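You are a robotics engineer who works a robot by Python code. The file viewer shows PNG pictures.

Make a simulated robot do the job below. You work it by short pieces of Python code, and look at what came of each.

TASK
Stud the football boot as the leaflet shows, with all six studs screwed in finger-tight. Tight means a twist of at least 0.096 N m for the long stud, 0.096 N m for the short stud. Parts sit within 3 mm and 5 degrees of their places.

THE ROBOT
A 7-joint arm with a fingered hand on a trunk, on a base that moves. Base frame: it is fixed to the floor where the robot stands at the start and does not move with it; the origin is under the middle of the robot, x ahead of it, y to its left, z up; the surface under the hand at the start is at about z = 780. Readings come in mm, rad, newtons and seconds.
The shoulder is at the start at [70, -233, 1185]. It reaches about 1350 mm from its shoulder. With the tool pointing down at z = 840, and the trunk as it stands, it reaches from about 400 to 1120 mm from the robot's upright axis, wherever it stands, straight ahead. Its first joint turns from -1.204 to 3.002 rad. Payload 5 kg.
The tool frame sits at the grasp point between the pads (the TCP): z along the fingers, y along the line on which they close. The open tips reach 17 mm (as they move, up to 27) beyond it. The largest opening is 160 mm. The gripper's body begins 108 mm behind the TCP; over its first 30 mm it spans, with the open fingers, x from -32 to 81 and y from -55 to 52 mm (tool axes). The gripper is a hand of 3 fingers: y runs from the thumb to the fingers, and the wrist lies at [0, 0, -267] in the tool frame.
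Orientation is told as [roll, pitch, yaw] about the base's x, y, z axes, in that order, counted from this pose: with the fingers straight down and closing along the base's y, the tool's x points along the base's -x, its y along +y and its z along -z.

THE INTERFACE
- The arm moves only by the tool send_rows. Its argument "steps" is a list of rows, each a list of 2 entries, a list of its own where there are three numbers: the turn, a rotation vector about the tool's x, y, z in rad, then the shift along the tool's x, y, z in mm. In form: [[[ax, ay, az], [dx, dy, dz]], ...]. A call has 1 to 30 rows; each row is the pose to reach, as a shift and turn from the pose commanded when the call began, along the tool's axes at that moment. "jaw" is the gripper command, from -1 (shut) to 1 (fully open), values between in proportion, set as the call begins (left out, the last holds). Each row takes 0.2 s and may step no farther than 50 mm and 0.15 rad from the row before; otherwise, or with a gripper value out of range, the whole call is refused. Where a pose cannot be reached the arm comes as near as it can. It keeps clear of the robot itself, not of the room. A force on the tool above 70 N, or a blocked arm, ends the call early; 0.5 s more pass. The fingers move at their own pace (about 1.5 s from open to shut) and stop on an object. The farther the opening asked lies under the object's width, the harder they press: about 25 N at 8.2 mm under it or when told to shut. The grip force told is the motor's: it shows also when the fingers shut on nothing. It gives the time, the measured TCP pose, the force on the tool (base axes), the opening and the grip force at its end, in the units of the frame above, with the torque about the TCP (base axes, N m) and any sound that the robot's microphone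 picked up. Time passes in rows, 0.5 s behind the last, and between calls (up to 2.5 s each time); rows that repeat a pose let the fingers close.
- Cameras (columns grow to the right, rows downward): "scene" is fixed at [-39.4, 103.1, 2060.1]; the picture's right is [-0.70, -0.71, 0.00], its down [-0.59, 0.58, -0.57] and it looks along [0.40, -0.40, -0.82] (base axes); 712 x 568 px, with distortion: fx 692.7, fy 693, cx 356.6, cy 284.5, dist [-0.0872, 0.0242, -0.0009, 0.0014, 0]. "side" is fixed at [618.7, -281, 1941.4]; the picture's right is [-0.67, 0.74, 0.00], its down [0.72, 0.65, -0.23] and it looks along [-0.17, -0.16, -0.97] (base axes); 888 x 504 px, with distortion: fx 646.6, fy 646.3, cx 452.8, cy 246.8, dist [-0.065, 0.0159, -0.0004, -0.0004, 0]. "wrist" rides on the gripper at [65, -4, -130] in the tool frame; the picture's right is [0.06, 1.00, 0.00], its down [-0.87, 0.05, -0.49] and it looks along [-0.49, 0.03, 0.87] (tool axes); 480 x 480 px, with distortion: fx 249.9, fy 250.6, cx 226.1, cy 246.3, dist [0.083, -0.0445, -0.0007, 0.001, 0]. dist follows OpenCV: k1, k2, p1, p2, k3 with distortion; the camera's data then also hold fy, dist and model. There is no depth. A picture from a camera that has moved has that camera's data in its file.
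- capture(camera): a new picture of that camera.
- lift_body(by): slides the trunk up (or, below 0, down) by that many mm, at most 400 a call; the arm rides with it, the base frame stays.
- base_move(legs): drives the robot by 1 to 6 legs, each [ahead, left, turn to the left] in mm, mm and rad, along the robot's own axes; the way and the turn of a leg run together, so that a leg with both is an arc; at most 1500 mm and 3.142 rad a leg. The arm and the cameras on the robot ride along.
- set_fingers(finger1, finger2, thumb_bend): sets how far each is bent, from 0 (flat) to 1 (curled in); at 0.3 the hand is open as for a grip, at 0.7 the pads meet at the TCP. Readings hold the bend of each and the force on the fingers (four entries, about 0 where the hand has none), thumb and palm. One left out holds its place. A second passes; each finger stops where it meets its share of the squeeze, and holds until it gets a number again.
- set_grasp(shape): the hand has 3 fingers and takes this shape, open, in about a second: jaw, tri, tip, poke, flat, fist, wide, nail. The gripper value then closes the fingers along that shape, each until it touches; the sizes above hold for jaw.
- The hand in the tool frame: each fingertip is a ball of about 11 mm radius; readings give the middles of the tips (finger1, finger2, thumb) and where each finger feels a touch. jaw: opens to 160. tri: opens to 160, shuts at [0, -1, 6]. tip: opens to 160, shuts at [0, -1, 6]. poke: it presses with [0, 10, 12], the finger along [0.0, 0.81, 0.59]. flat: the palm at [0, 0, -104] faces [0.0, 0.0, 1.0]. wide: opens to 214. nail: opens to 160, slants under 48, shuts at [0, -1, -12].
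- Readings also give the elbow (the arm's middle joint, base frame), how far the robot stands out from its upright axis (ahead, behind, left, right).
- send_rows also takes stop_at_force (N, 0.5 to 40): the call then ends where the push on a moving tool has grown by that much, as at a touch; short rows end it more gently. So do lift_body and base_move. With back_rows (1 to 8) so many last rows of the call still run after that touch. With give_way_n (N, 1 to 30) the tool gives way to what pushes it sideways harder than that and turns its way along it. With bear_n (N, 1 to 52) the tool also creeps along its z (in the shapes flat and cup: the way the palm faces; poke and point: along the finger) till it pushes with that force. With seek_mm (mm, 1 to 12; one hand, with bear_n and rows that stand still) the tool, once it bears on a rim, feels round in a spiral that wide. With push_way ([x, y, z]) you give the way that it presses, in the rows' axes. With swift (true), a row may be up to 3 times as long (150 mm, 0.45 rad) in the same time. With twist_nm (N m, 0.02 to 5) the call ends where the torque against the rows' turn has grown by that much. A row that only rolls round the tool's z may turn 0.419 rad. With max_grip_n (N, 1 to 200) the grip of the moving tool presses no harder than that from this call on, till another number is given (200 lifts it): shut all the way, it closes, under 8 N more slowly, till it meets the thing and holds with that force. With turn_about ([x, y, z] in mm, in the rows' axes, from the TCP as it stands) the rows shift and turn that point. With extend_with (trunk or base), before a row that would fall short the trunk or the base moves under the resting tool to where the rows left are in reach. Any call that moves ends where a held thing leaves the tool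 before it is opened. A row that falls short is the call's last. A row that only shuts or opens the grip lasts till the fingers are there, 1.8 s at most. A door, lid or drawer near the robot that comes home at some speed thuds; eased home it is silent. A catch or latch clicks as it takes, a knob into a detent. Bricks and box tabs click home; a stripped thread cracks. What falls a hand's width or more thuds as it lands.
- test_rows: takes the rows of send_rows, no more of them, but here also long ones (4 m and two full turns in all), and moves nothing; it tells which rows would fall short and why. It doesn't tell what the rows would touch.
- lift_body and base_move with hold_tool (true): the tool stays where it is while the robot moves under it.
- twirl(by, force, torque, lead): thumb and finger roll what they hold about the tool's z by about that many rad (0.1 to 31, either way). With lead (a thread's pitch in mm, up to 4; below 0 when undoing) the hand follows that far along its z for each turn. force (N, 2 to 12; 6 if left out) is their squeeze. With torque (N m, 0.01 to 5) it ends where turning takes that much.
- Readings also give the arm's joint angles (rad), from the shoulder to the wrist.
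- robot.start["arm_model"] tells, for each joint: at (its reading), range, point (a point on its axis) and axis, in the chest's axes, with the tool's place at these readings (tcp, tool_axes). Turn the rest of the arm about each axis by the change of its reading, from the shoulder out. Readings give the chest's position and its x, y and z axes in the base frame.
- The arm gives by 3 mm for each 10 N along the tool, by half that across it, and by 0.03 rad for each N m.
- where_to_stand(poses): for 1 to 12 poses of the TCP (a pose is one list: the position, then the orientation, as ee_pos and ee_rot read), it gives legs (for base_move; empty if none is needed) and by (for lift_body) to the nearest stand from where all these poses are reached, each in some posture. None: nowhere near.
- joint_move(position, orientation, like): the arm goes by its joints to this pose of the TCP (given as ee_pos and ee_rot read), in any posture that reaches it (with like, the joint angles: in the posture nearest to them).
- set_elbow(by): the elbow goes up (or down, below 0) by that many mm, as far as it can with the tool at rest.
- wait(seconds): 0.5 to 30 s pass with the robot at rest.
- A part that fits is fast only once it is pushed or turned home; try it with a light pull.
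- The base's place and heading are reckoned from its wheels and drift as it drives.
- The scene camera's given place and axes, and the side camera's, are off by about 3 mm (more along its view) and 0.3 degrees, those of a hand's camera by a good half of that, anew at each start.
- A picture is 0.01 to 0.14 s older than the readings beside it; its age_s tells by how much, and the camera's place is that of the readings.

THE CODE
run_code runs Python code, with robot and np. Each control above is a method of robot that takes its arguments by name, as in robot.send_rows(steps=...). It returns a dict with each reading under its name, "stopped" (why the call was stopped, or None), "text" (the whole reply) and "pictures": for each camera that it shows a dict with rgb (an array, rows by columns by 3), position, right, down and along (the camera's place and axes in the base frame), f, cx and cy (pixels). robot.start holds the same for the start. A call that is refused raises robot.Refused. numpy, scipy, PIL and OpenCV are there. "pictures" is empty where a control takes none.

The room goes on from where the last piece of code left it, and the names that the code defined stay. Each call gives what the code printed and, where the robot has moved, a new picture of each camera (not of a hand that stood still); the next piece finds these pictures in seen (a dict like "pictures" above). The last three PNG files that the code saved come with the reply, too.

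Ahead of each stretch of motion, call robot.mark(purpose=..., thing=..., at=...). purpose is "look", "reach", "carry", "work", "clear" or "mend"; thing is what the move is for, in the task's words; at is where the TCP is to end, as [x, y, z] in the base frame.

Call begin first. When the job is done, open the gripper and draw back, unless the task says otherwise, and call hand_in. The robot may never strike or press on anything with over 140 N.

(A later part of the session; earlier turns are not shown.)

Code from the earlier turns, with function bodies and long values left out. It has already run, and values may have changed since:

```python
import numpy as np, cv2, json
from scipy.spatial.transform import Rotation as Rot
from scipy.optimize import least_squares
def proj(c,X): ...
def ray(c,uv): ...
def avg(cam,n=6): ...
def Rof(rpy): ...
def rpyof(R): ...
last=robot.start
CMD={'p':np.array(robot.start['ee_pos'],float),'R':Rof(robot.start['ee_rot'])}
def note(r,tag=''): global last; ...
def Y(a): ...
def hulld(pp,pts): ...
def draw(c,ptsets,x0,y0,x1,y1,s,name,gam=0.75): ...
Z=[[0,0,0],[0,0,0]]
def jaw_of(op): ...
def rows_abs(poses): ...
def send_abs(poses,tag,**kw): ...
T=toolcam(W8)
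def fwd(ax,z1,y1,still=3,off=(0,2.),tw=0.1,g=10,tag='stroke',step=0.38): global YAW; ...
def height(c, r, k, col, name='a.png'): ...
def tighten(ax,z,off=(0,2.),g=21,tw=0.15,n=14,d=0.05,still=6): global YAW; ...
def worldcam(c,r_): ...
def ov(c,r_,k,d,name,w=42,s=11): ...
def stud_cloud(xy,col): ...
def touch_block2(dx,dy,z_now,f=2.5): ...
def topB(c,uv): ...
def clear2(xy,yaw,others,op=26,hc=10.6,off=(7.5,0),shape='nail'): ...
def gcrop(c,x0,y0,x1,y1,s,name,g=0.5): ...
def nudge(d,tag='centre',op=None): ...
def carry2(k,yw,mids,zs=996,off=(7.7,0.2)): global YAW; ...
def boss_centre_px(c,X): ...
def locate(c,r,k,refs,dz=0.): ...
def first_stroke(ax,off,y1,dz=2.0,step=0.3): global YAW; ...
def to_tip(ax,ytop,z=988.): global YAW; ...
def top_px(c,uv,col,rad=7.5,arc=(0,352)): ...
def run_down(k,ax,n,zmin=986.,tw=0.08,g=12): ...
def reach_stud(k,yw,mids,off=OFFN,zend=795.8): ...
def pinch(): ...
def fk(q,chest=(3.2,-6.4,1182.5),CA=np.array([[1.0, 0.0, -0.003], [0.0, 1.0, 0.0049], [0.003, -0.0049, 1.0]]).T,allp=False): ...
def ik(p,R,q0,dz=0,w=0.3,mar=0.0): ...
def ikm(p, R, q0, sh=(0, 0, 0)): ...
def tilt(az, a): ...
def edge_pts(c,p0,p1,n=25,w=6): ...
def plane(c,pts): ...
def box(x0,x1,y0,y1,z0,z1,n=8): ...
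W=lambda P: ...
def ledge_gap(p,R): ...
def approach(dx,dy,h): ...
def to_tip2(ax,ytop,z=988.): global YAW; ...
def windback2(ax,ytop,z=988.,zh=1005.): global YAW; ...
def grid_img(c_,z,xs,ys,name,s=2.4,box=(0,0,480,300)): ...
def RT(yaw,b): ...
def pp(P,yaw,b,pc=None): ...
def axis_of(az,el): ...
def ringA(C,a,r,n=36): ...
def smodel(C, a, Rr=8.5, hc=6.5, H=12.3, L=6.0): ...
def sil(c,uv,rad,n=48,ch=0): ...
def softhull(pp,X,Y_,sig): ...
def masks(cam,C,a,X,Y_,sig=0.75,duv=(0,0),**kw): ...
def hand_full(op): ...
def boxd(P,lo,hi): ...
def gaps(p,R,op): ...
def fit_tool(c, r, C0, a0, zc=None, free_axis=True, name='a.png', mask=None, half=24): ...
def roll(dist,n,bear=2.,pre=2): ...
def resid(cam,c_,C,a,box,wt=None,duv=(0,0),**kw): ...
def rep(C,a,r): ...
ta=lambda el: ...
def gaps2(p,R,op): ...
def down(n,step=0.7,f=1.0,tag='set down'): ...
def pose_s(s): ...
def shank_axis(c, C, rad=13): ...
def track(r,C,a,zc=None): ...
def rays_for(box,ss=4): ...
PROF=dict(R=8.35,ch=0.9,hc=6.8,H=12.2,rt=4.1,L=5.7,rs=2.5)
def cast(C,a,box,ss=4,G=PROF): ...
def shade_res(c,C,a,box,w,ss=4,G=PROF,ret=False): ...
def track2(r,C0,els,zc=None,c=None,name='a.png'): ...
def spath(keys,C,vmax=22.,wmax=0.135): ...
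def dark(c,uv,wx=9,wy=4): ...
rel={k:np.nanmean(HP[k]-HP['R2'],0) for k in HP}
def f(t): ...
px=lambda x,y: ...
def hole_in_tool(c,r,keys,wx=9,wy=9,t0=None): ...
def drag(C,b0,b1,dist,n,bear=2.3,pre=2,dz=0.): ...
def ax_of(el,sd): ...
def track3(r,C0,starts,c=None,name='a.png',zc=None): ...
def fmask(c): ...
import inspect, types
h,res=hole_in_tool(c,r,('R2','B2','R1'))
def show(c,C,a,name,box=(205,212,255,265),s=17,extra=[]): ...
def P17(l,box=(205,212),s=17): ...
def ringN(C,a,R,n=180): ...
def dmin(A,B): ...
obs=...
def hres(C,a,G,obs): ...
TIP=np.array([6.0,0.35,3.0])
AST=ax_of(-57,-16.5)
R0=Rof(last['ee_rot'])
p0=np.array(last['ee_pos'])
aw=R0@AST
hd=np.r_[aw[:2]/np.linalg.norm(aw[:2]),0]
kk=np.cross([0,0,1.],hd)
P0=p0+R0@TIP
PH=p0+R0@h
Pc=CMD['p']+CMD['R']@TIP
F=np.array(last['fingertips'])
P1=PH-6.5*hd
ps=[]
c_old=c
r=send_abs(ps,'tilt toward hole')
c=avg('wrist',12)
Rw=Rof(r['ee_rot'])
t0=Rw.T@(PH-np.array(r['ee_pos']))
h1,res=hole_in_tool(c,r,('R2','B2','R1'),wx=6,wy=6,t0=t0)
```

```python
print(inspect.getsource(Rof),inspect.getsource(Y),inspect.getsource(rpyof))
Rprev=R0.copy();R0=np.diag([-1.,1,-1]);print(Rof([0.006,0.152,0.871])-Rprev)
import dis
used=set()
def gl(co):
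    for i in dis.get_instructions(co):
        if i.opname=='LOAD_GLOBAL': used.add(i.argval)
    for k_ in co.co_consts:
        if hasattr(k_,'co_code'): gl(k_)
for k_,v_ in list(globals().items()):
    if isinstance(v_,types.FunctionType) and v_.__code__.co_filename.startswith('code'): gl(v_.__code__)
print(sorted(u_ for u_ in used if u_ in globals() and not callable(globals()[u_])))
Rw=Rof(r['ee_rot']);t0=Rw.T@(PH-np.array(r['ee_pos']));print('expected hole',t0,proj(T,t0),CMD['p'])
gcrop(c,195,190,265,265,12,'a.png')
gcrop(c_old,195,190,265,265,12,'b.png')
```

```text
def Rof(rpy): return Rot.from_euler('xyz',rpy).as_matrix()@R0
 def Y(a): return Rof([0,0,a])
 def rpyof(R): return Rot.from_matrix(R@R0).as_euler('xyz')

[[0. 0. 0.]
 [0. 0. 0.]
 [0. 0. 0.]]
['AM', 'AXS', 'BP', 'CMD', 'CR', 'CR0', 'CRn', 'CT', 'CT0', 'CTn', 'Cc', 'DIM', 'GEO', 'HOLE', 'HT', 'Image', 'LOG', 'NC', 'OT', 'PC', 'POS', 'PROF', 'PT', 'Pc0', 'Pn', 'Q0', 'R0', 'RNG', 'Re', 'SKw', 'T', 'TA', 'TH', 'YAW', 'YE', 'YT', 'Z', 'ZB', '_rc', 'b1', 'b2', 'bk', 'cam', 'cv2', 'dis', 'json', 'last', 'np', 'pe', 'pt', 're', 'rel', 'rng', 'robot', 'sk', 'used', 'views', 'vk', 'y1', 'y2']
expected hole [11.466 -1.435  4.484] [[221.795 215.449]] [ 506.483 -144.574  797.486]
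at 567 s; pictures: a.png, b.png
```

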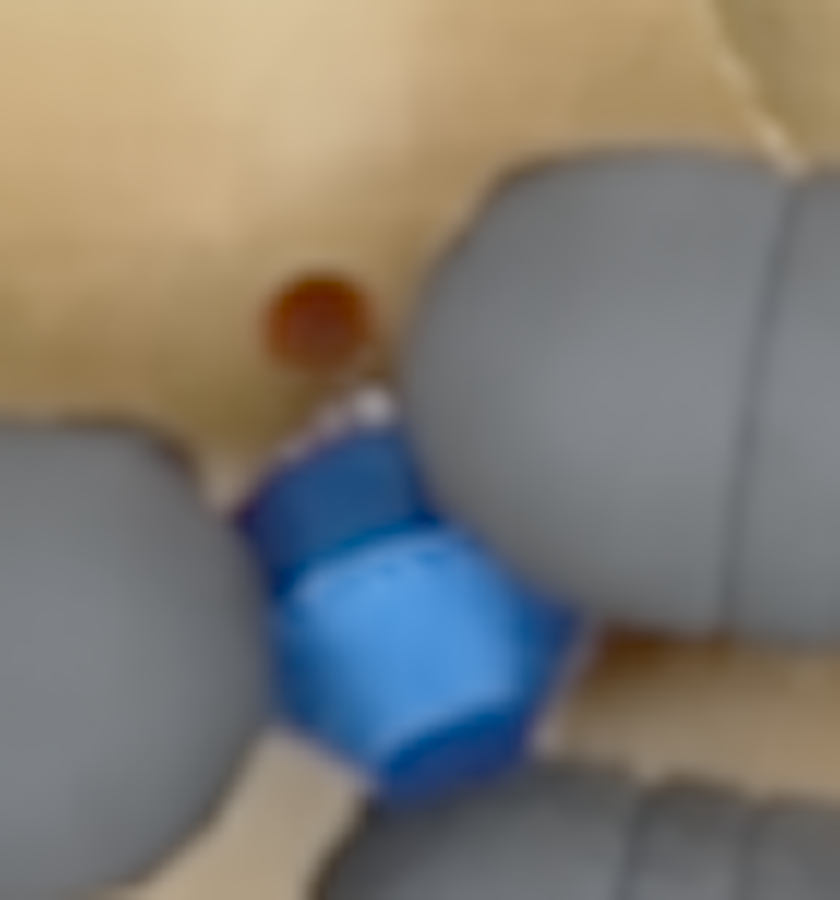

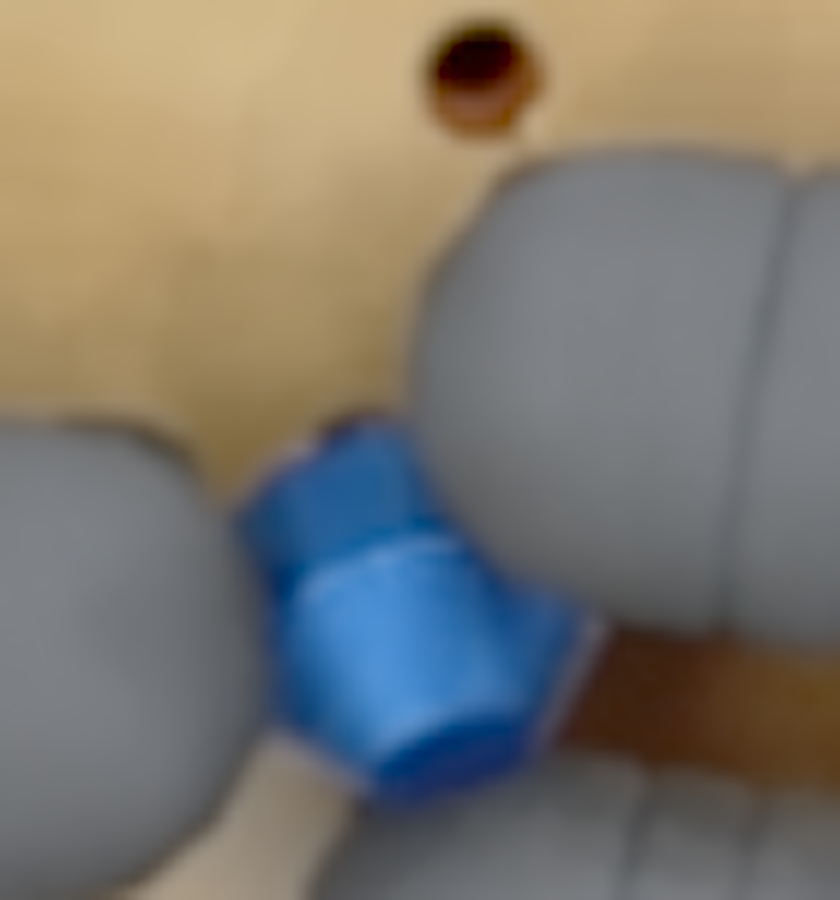

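```python
def holes(c,r,t0,keys=('R2','B2','R1')):
    Rw=Rof(r['ee_rot']);ob={}
    for k in keys:
        u_=proj(T,t0+Rw.T@np.r_[rel[k],0])[0]
        if k=='R2': ob[k]=dark(c,dark(c,u_,6,6),6,6)
        else:
            w_=(10,10) if u_[1]>14 else (11,int(u_[1])-1)
            ob[k]=dark(c,dark(c,u_,*w_),*w_)
        print('  ',k,u_.round(1),ob[k].round(2))
    s=least_squares(lambda t:np.concatenate([proj(T,t+Rw.T@np.r_[rel[k],0])[0]-ob[k] for k in ob]),t0);return s.x,s.fun,ob
h1,res,ob1=holes(c,r,t0,('R2','B2'));print(h1,res)
upw=Rw.T@[0,0,1.];hdt=Rw.T@hd;lat=np.cross(upw,hdt)
for hh in (h1,):
    d=hh-TIP;print('hole from tip: ahead',d@hdt,'lat',d@lat,'up',d@upw)
# hole on the plane expected from the arm's readings
ry=ray(T,ob1['R2']) if True else None
print(ry)
o=np.array(T['position']);dv=np.array(ry).reshape(-1)[-3:];tt=((t0-o)@upw)/(dv@upw);h2=o+tt*dv;d=h2-TIP;print(h2,'ahead',d@hdt,'lat',d@lat,'up',d@upw)
C=TIP-9.1*AST;print(C)
show(c,C,AST,'a.png',box=(203,207,253,262),s=16,extra=[(proj(T,ringN(h2,upw,2.8,40)),(255,255,255))])
```

```text
R2 [221.8 215.4] [221.08 216.13]
   B2 [ 79.7 193.4] [ 79.89 194.73]
[10.653 -1.825  5.103] [-0.027  0.181  0.025 -0.158]
hole from tip: ahead 4.846223322749368 lat 0.024018230254868742 up -2.705647184039292
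(array([  66.993,   -2.812, -128.346]), array([-0.388,  0.007,  0.922]))
[11.028 -1.82   4.48 ] ahead 5.26135029099479 lat -0.08753715962833816 up -2.119216150727426
[ 1.248  2.935 -4.318]
at 567 s; pictures: a.png
```

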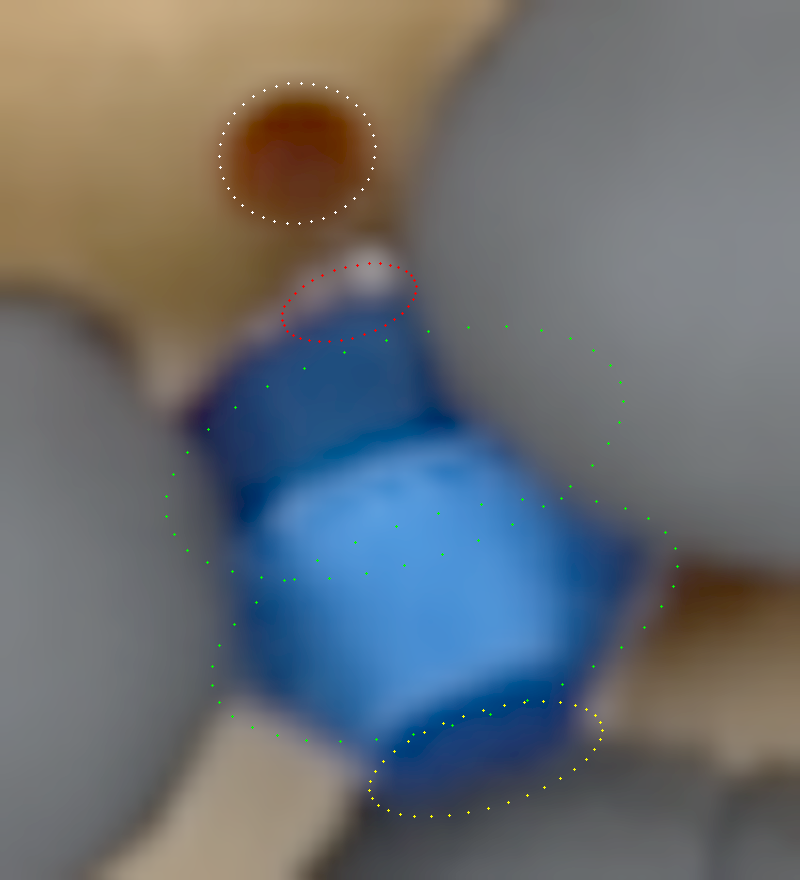

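```python
hA=(h1+h2)/2;B2A=hA+Rw.T@np.r_[rel['B2'],0];uvB=ob1['B2'];RwA=Rw.copy();pA=np.array(r['ee_pos']);cA=c
def where(c,r):
    # hole in the tool frame, from the arm's readings and from the neighbouring hole's shift
    Rw=Rof(r['ee_rot']);upw=Rw.T@[0,0,1.];hdt=Rw.T@hd;lat=np.cross(upw,hdt)
    t0=Rw.T@(pA+RwA@hA-np.array(r['ee_pos']))
    o=np.array(T['position']);dA=np.array(ray(T,uvB)[1]);upA=RwA.T@[0,0,1.];bA=o+dA*((hA-o)@upA)/(dA@upA);relB=RwA@(bA-hA)
    u_=dark(c,dark(c,proj(T,t0+Rw.T@relB)[0],10,10),10,10);dv=np.array(ray(T,u_)[1]);t1=o+dv*((t0-o)@upw)/(dv@upw)-Rw.T@relB
    for nm,t_ in (('arm',t0),('B2 ',t1)):
        d=TIP-t_;print(nm,t_.round(2),'tip past hole',round(d@hdt,2),'left',round(d@lat,2),'over',round(d@upw,2))
    return t0,t1
r=nudge(CMD['R'].T@(hd*5.4),'over hole')
c=avg('wrist',10);t0,t1=where(c,r);print(r['fingertips'],r['finger forces'],r.get('touch'))
upw=Rof(r['ee_rot']).T@[0,0,1.]
draw(c,[(proj(T,ringN((t0+t1)/2,upw,2.8,40)),(255,255,255))],203,207,253,262,16,'a.png',0.5)
```

```text
over hole | t 567.7 stop: None | pos [504.9, -150.1, 797.5] rot [0.107, -0.084, 0.874] | F [0.7, 0.6, 0.1] T [-0.01, 0.04, 0.01] | open 3.6 grip 4.7
arm [ 6.23 -0.5   5.02] tip past hole -0.3 left -0.56 over 2.11
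B2  [ 6.73 -0.43  4.99] tip past hole -0.73 left -0.3 over 2.11
[[14.4, 11.4, -11.7], [-15.1, 9.2, -12.5], [0.5, -15.2, -13.5]] [2.5, 1.2, 0.1, 0.0, 2.9, 0.1] [[7.8, 6.9, -10.0], [-7.0, 5.6, -10.5], [-0.6, -5.6, -10.0]]
at 568 s; pictures: scene, wrist, side, a.png
```

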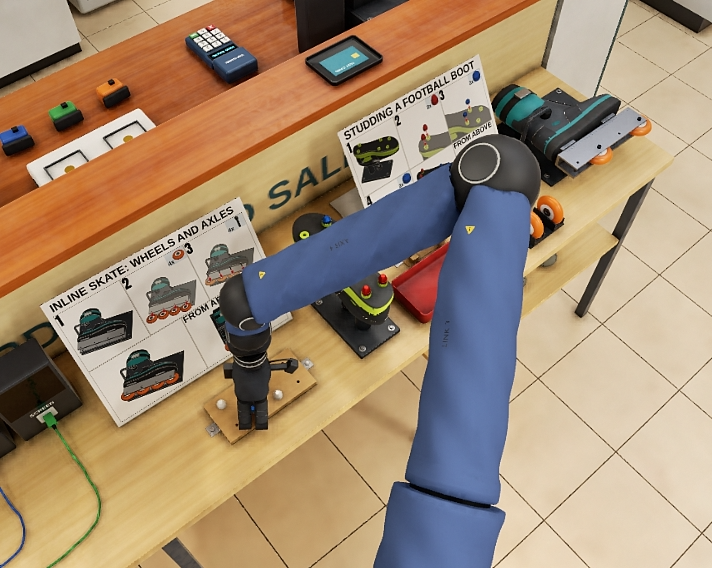

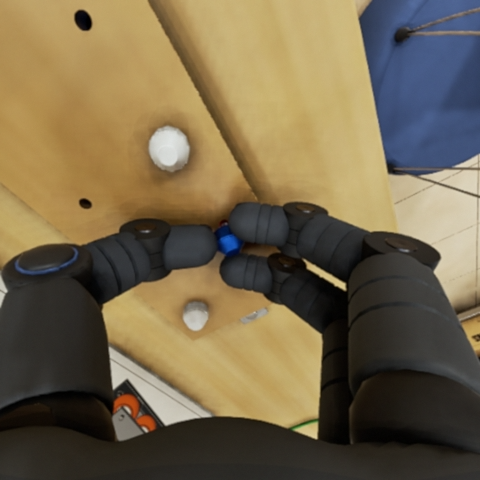

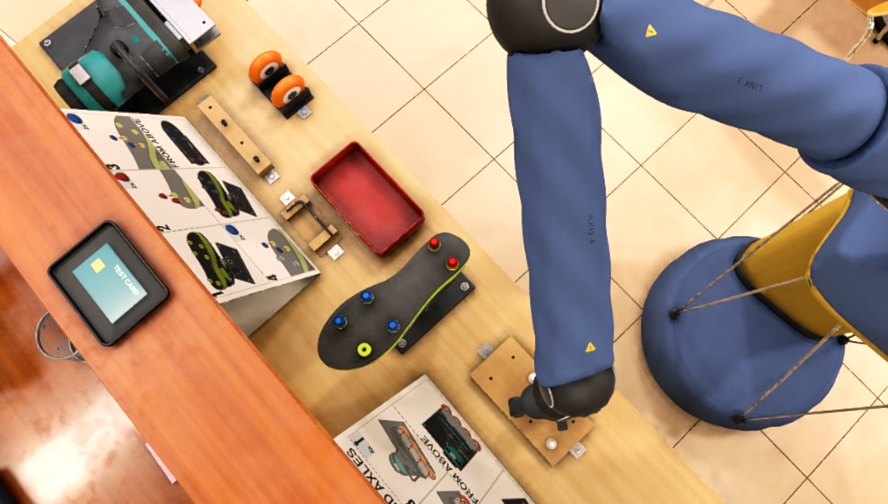

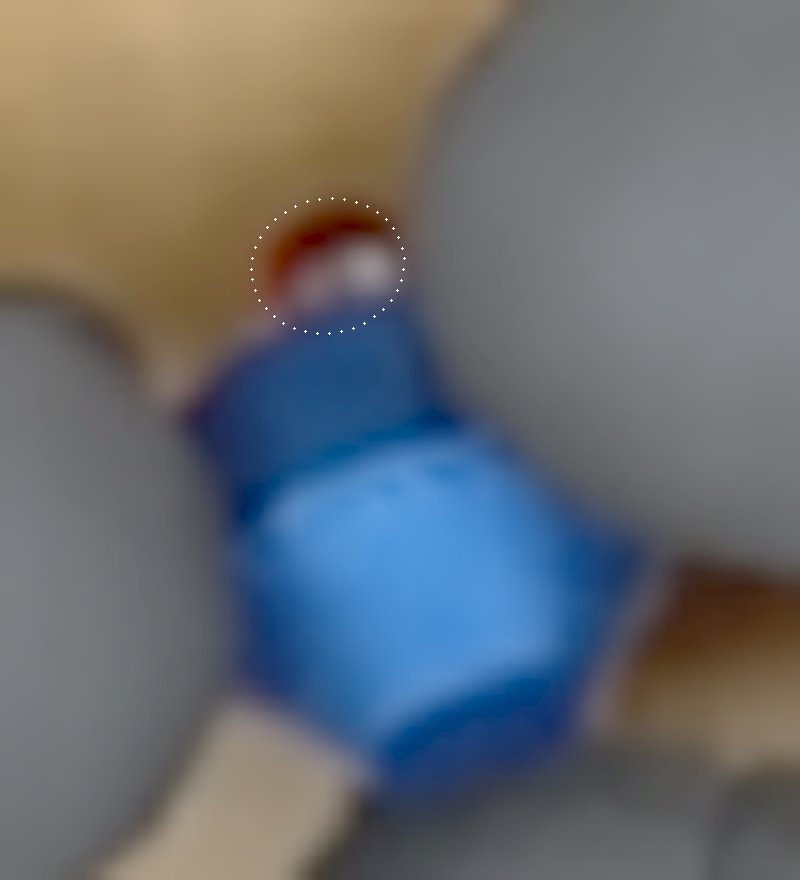

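```python
lw=np.cross([0,0,1.],hd)
rows=[[[0,0,0],[float(v) for v in CMD['R'].T@(hd*a_+lw*l_+[0,0,-z_])]] for a_,l_,z_ in ((0.45,0.2,0.6),(0.65,0.3,1.2),(0.8,0.3,1.8),(0.95,0.3,2.3),(1.05,0.3,2.7))]
r=note(robot.send_rows(steps=rows,stop_at_force=1.3),'dip')
if r['stopped'] is None: CMD['p']=CMD['p']+CMD['R']@np.array(rows[-1][1])
c=avg('wrist',10);t0,t1=where(c,r);print(r['fingertips'],r['finger forces'],r.get('touch'))
upw=Rof(r['ee_rot']).T@[0,0,1.]
draw(c,[(proj(T,ringN((t0+t1)/2,upw,2.8,40)),(255,255,255))],203,207,253,262,16,'a.png',0.5)
```

```text
dip | t 569.2 stop: None | pos [505.5, -151.9, 795.2] rot [0.108, -0.083, 0.875] | F [0.0, 1.2, 0.1] T [-0.01, 0.0, 0.01] | open 3.6 grip 5.5
arm [5.04 1.34 3.  ] tip past hole 1.26 left 0.53 over -0.18
B2  [5.24 0.76 2.93] tip past hole 0.84 left 0.07 over -0.18
[[14.4, 11.4, -11.7], [-15.1, 9.2, -12.5], [0.5, -15.2, -13.5]] [2.4, 1.7, 0.2, 0.1, 2.6, 0.0] [[7.7, 6.6, -9.4], [-7.7, 4.9, -11.6], [-0.1, -4.8, -11.0]]
at 569 s; pictures: scene, wrist, side, a.png
```

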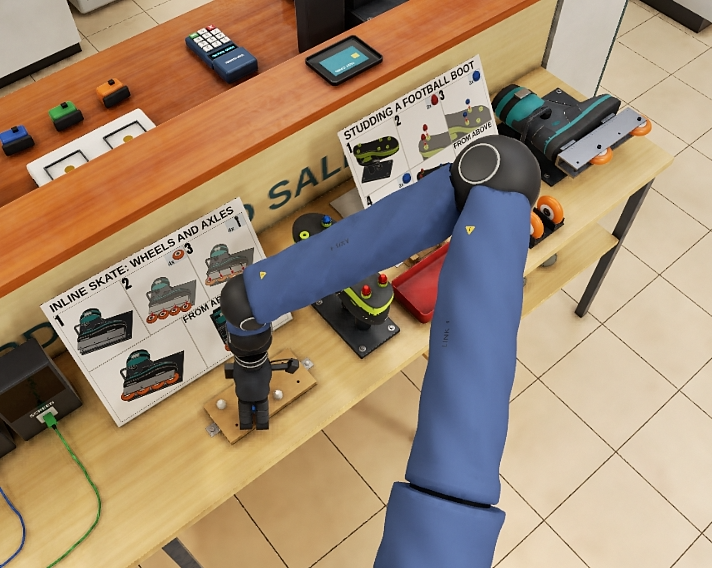

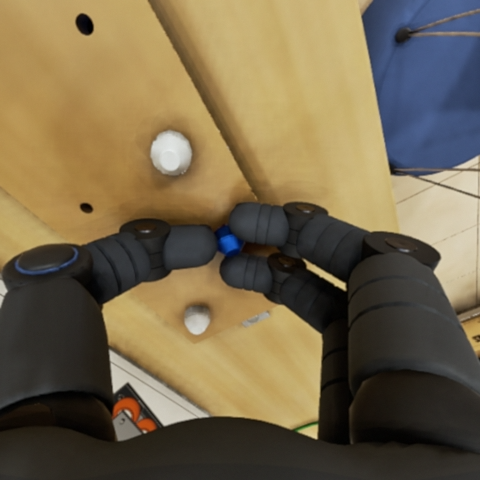

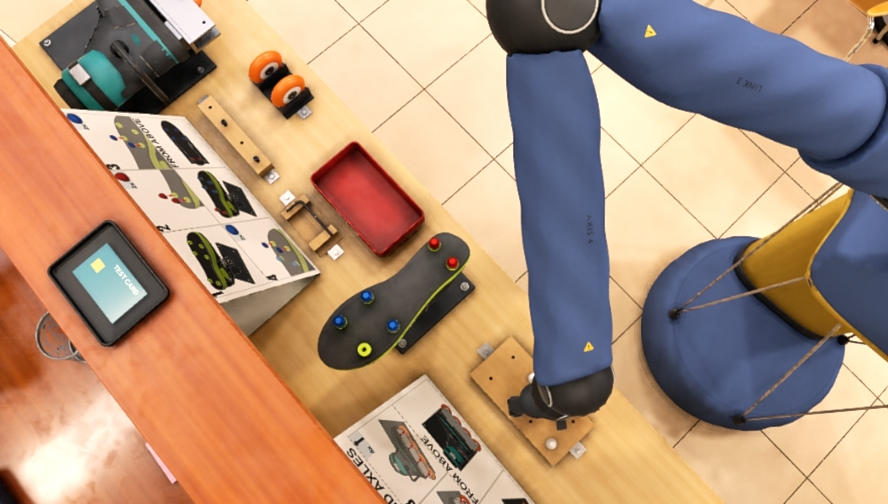

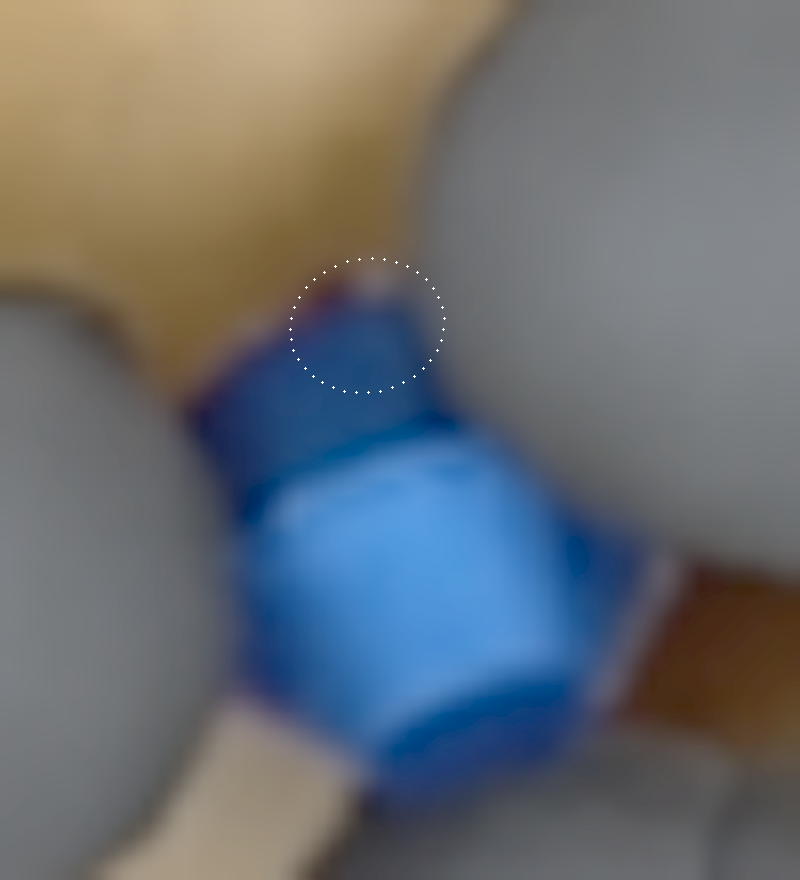

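```python
rows=[Z,Z]+[[[0,0,0],[float(v) for v in CMD['R'].T@(hd*a_)]] for a_ in (0.6,1.2,1.8,2.3)]
r=note(robot.send_rows(steps=rows,jaw=-1,max_grip_n=2,stop_at_force=3),'stand up')
if r['stopped'] is None: CMD['p']=CMD['p']+CMD['R']@np.array(rows[-1][1])
c=avg('wrist',10);t0,t1=where(c,r);print(r['fingertips'],r['finger forces'],r.get('touch'),r.get('sound'))
upw=Rof(r['ee_rot']).T@[0,0,1.]
draw(c,[(proj(T,ringN((t0+t1)/2,upw,2.8,40)),(255,255,255))],203,207,253,262,16,'a.png',0.5)
```

```text
stand up | t 570.7 stop: None | pos [504.4, -153.1, 794.5] rot [0.108, -0.083, 0.875] | F [-0.1, 0.8, 1.5] T [-0.02, -0.01, -0.01] | open 2.6 grip 1.8
arm [3.37 1.33 2.44] tip past hole 2.72 left -0.19 over -0.88
B2  [4.08 1.46 2.39] tip past hole 2.11 left 0.21 over -0.88
[[14.4, 11.4, -11.7], [-15.7, 8.4, -11.3], [0.5, -15.2, -13.5]] [1.3, 2.3, 0.0, 0.0, 1.6, 0.0] [[7.4, 5.8, -10.0], [-6.6, 4.9, -10.0], [-0.6, -5.3, -8.6]] None
at 571 s; pictures: scene, wrist, side, a.png
```

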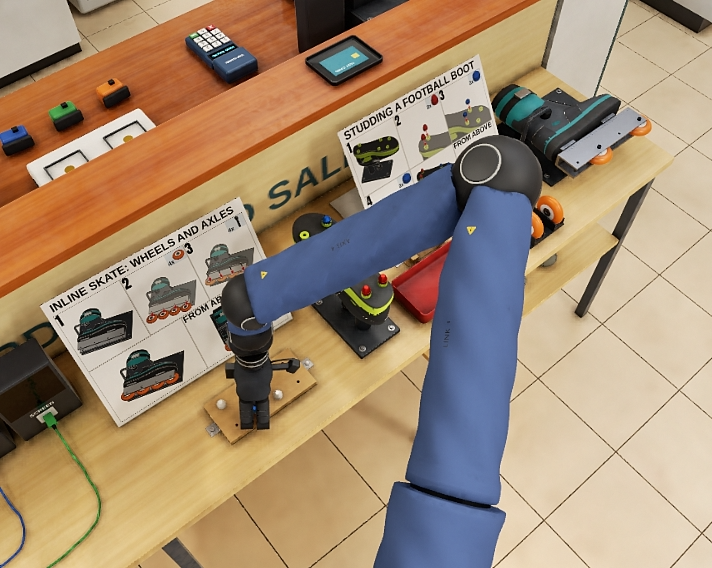

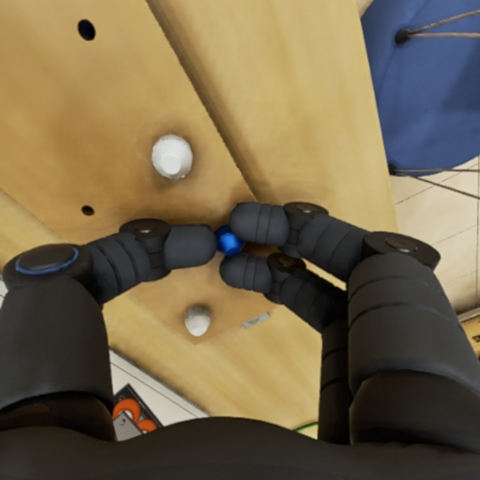

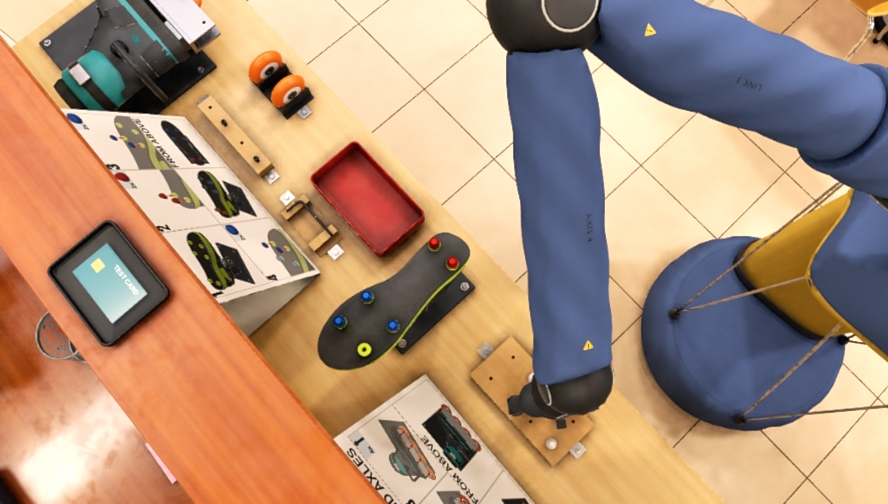

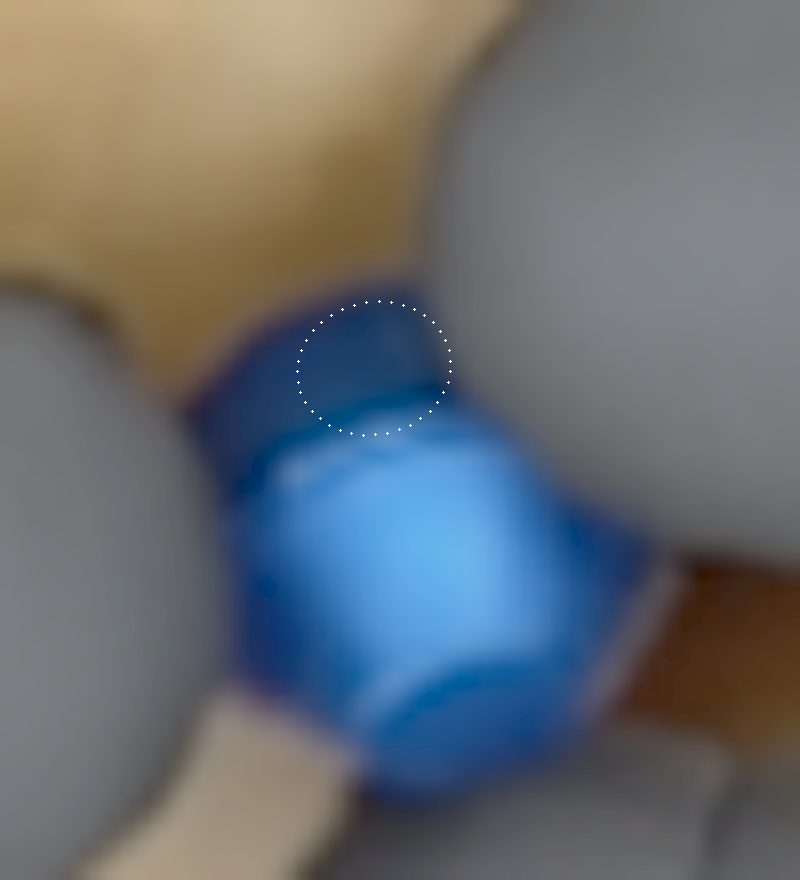

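```python
c0=c
rows=[[[0,0,0],[float(v) for v in CMD['R'].T@(hd*a_+[0,0,0.2*a_])]] for a_ in (0.5,1.0,1.5,2.0)]
r=note(robot.send_rows(steps=rows,stop_at_force=3),'stand up')
if r['stopped'] is None: CMD['p']=CMD['p']+CMD['R']@np.array(rows[-1][1])
c=avg('wrist',10);t0,t1=where(c,r);print(r['fingertips'],r['finger forces'],r.get('touch'),r.get('sound'))
def upmodel(c,r,t_,name):
    upw=Rof(r['ee_rot']).T@[0,0,1.];show(c,t_+upw*3.4,-upw,name,box=(203,207,253,262),s=16)
upmodel(c,r,(t0+t1)/2,'a.png')
```

```text
stand up | t 571.7 stop: None | pos [503.6, -156.0, 795.6] rot [0.108, -0.083, 0.875] | F [1.3, 1.2, 0.2] T [-0.01, 0.02, -0.01] | open 2.7 grip 1.9
arm [0.73 2.42 3.89] tip past hole 5.73 left -0.13 over 0.22
B2  [1.95 1.18 3.65] tip past hole 4.1 left -0.8 over 0.22
[[14.4, 11.4, -11.7], [-14.0, 8.1, -12.7], [0.5, -15.2, -13.5]] [1.3, 3.7, 0.0, 0.1, 1.2, 0.0] [[7.6, 7.2, -6.2], [-7.9, 4.9, -9.3], [-0.3, -5.2, -9.6]] None
at 572 s; pictures: scene, wrist, side, a.png
```

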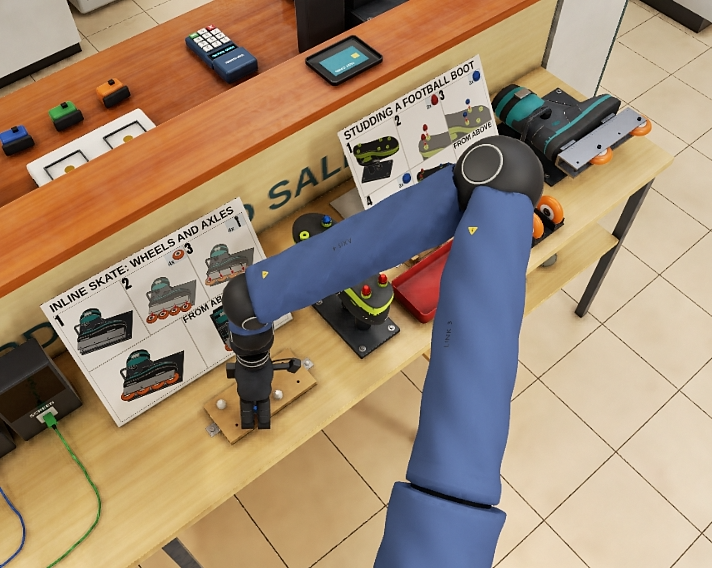

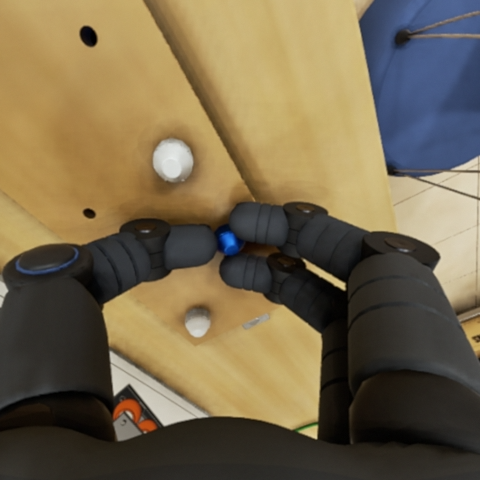

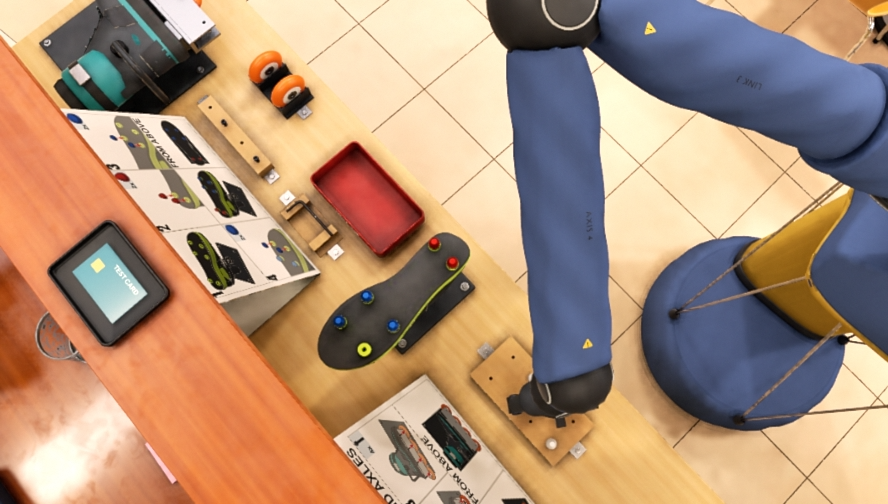

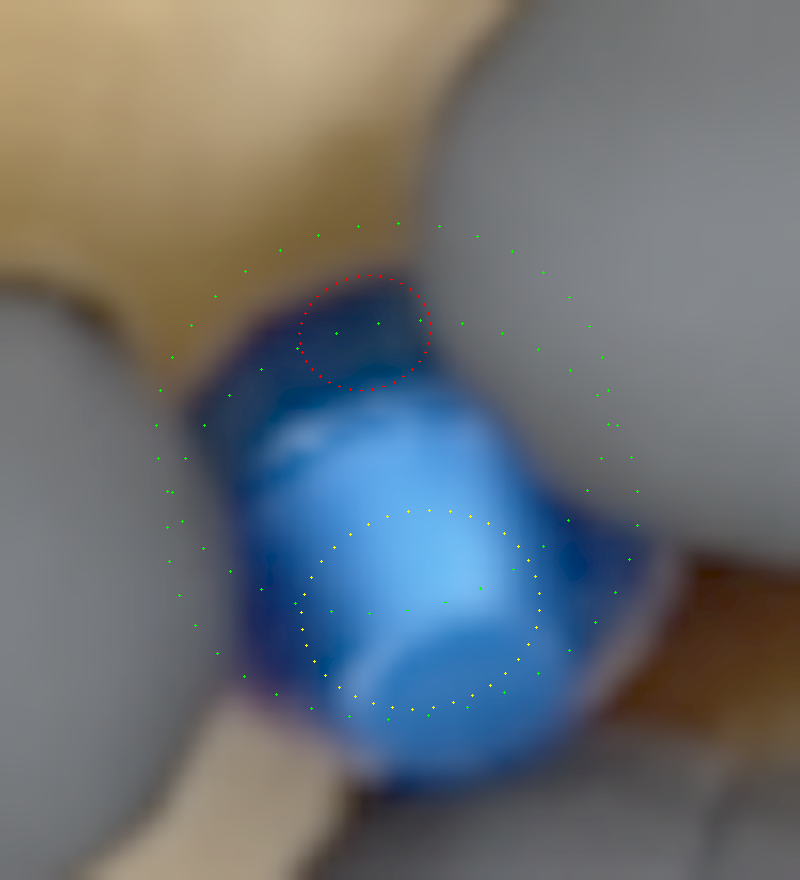

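```python
def inhole(c,r,t_,name='a.png',starts=((12,0,2.5),(6,0,3.5),(18,0,1.8))):
    Rw=Rof(r['ee_rot']);upw=Rw.T@[0,0,1.];hdt=Rw.T@hd;lat=np.cross(upw,hdt)
    box=(208,218,252,264);w=fmask(c)[box[1]:box[3],box[0]:box[2]].ravel()
    def par(x):
        a=-upw+hdt*np.tan(x[0]*0.1)+lat*np.tan(x[1]*0.1);a/=np.linalg.norm(a);return t_+hdt*x[3]+lat*x[4]+a*(x[2]-9.1),a
    f=lambda x:np.r_[shade_res(c,*par(x),box,w),x[3:]*25]
    best=None
    for th,sd,dp in starts:
        s=least_squares(f,[np.radians(th)*10,np.radians(sd)*10,dp,0,0],jac=lambda x:np.stack([(f(x+0.12*d)-f(x-0.12*d))/0.24 for d in np.eye(5)],1),loss='soft_l1',f_scale=12,max_nfev=18)
        print('  lean',np.degrees(s.x[:2]*0.1).round(1),'depth',s.x[2].round(2),'off',s.x[3:].round(2),round(s.cost))
        if best is None or s.cost<best.cost: best=s
    C,a=par(best.x);show(c,C,a,name,box=(203,212,253,267),s=16);return C,a
C,a=inhole(c,r,(t0+t1)/2);print(C,a)
```

```text
lean [15.6 -3.7] depth 7.37 off [-1.79  0.37] 171221
  lean [15.5 -2.4] depth 5.95 off [-0.36  0.11] 172338
  lean [52.4  0.9] depth 8.48 off [-3.67  0.64] 155862
[-2.751  2.871  3.843] [ 0.772 -0.38   0.51 ]
at 572 s; pictures: a.png
```

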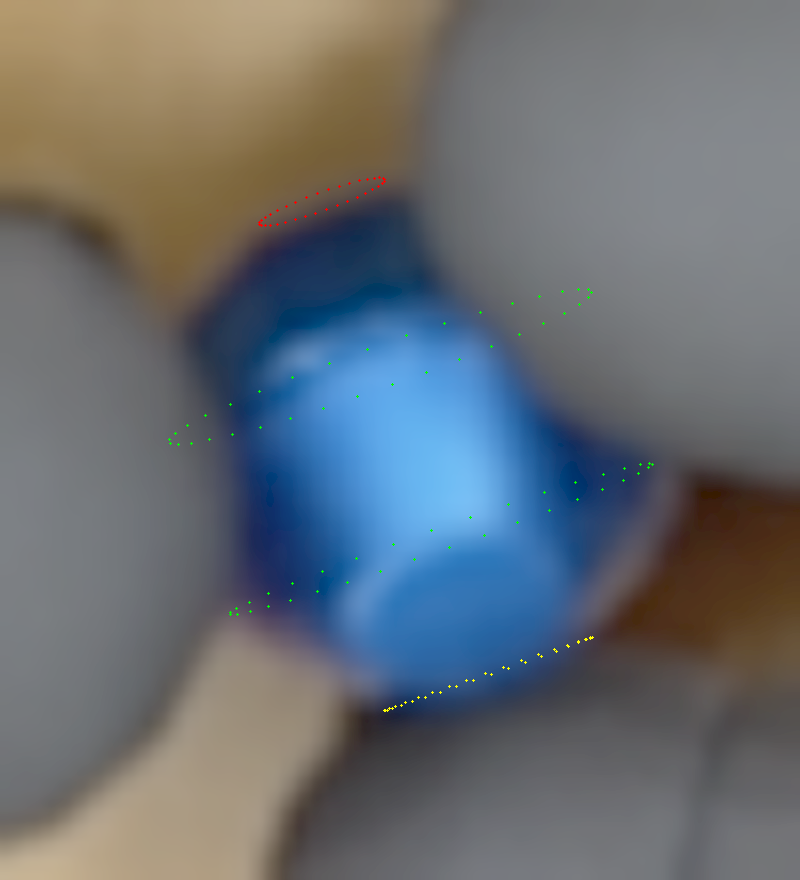

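```python
Q=lambda l:P17(l,(203,207),16)
obs=dict(top=Q([(358,725),(390,665),(450,630),(510,625),(555,650),(565,700),(520,755),(450,783),(385,772)]),
 up=Q([(262,455),(320,405),(390,380),(440,378)]),
 lo=Q([(195,400),(240,338),(300,295),(370,272),(410,270)]),
 sil=Q([(240,680),(290,720),(345,760),(660,560),(630,640),(590,700)]))
def handfit(obs,t_,G,name=None):
    Rw=Rof(last['ee_rot']);upw=Rw.T@[0,0,1.];hdt=Rw.T@hd;lat=np.cross(upw,hdt)
    def par(x):
        a=-upw+hdt*np.tan(x[0]*0.1)+lat*np.tan(x[1]*0.1);a/=np.linalg.norm(a);return t_+hdt*x[3]+lat*x[4]+a*(x[2]-9.1),a
    f=lambda x:np.r_[hres(*par(x),G,obs),x[3:]*0.7]
    s=least_squares(f,[2,0,2.5,0,0],jac=lambda x:np.stack([(f(x+0.15*d)-f(x-0.15*d))/0.3 for d in np.eye(5)],1))
    print('  lean',np.degrees(s.x[:2]*0.1).round(1),'depth',s.x[2].round(2),'off',s.x[3:].round(2),np.std(s.fun).round(2))
    if name: show(c,*par(s.x),name,box=(203,207,253,262),s=16)
for G in (PROF,dict(PROF,hc=6.5,H=12.3,R=8.5),dict(PROF,hc=6.,H=13.,R=8.5)):
    for t_ in (t0,t1): handfit(obs,t_,G,'a.png' if G is PROF else None)
```

```text
lean [ 9.4 -2.3] depth 3.41 off [ 1.31 -0.44] 0.74
  lean [10.1 -1.6] depth 2.4 off [ 0.66 -1.14] 0.78
  lean [11.4 -1.7] depth 2.36 off [ 1.93 -0.38] 0.57
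  lean [12.4 -0.9] depth 1.18 off [ 1.52 -1.05] 0.58
  lean [12.3 -0.6] depth 3.38 off [ 1.33 -0.14] 0.31
  lean [12.9 -0. ] depth 2.23 off [ 0.81 -0.82] 0.35
at 572 s; pictures: a.png
```

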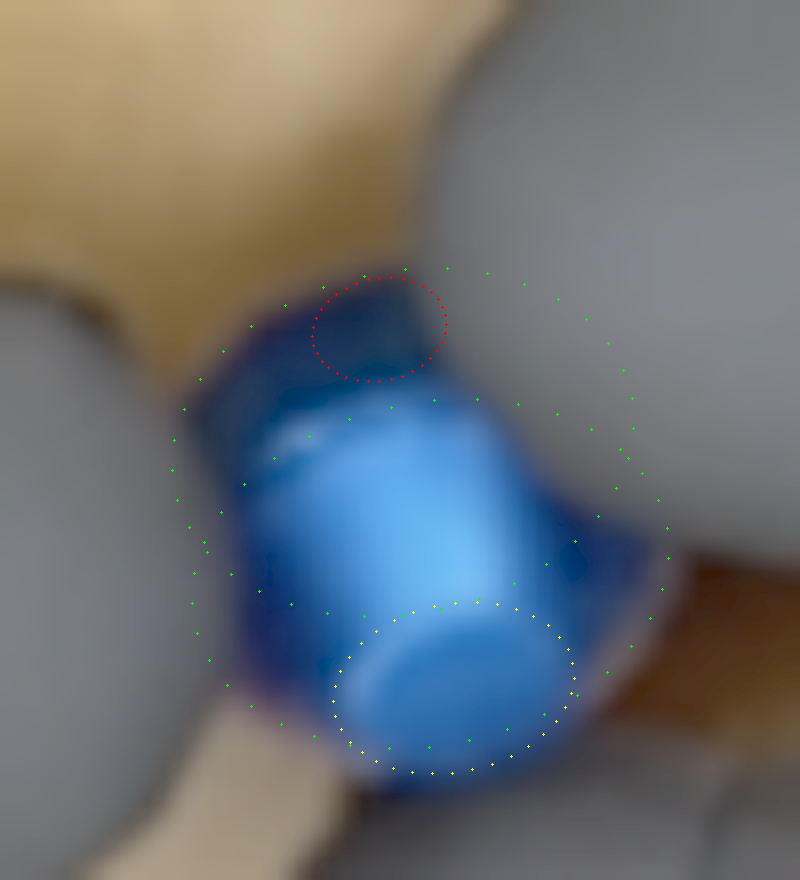

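```python
rows=[[[0,0,0],[float(v) for v in CMD['R'].T@(hd*a_+[0,0,-0.3*a_])]] for a_ in (0.5,1.0)]
r=note(robot.send_rows(steps=rows,stop_at_force=3),'stand up')
if r['stopped'] is None: CMD['p']=CMD['p']+CMD['R']@np.array(rows[-1][1])
c=avg('wrist',8);t0,t1=where(c,r);print(r['fingertips'],r['finger forces'],r.get('touch'),r.get('sound'))
upmodel(c,r,(t0+t1)/2,'a.png')
r=note(robot.send_rows(steps=[Z]*2,jaw=jaw_of(14)),'loosen')
c=avg('wrist',10);t0,t1=where(c,r);print(r['fingertips'],r['finger forces'],r.get('touch'),r.get('sound'))
upmodel(c,r,(t0+t1)/2,'b.png')
```

```text
stand up | t 573.3 stop: None | pos [504.2, -156.4, 794.9] rot [0.108, -0.085, 0.874] | F [-0.5, -0.3, 2.1] T [0.0, 0.0, 0.02] | open 2.1 grip 2.2
arm [0.76 3.21 3.26] tip past hole 5.93 left 0.56 over -0.49
B2  [1.41 2.96 3.18] tip past hole 5.22 left 0.58 over -0.49
[[15.6, 10.5, -10.9], [-14.0, 8.1, -12.7], [0.5, -15.2, -13.5]] [1.5, 1.1, 0.1, 0.1, 1.0, 0.0] [[8.4, 4.6, -5.3], [-8.3, 5.0, -7.4], [0.3, -6.7, -7.1]] None
loosen | t 574.7 stop: None | pos [504.3, -156.2, 794.5] rot [0.106, -0.084, 0.876] | F [-0.9, 0.8, -1.4] T [-0.02, -0.02, 0.02] | open 13.6 grip 0.1
arm [0.93 3.21 2.84] tip past hole 5.72 left 0.61 over -0.89
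B2  [1.42 2.95 2.77] tip past hole 5.16 left 0.56 over -0.89
[[14.8, 17.3, -11.6], [-14.7, 17.2, -12.7], [-0.3, -19.0, -12.5]] [0.0, 0.0, 0.0, 0.1, 0.1, 0.0] None None
at 575 s; pictures: scene, wrist, side, a.png, b.png
```

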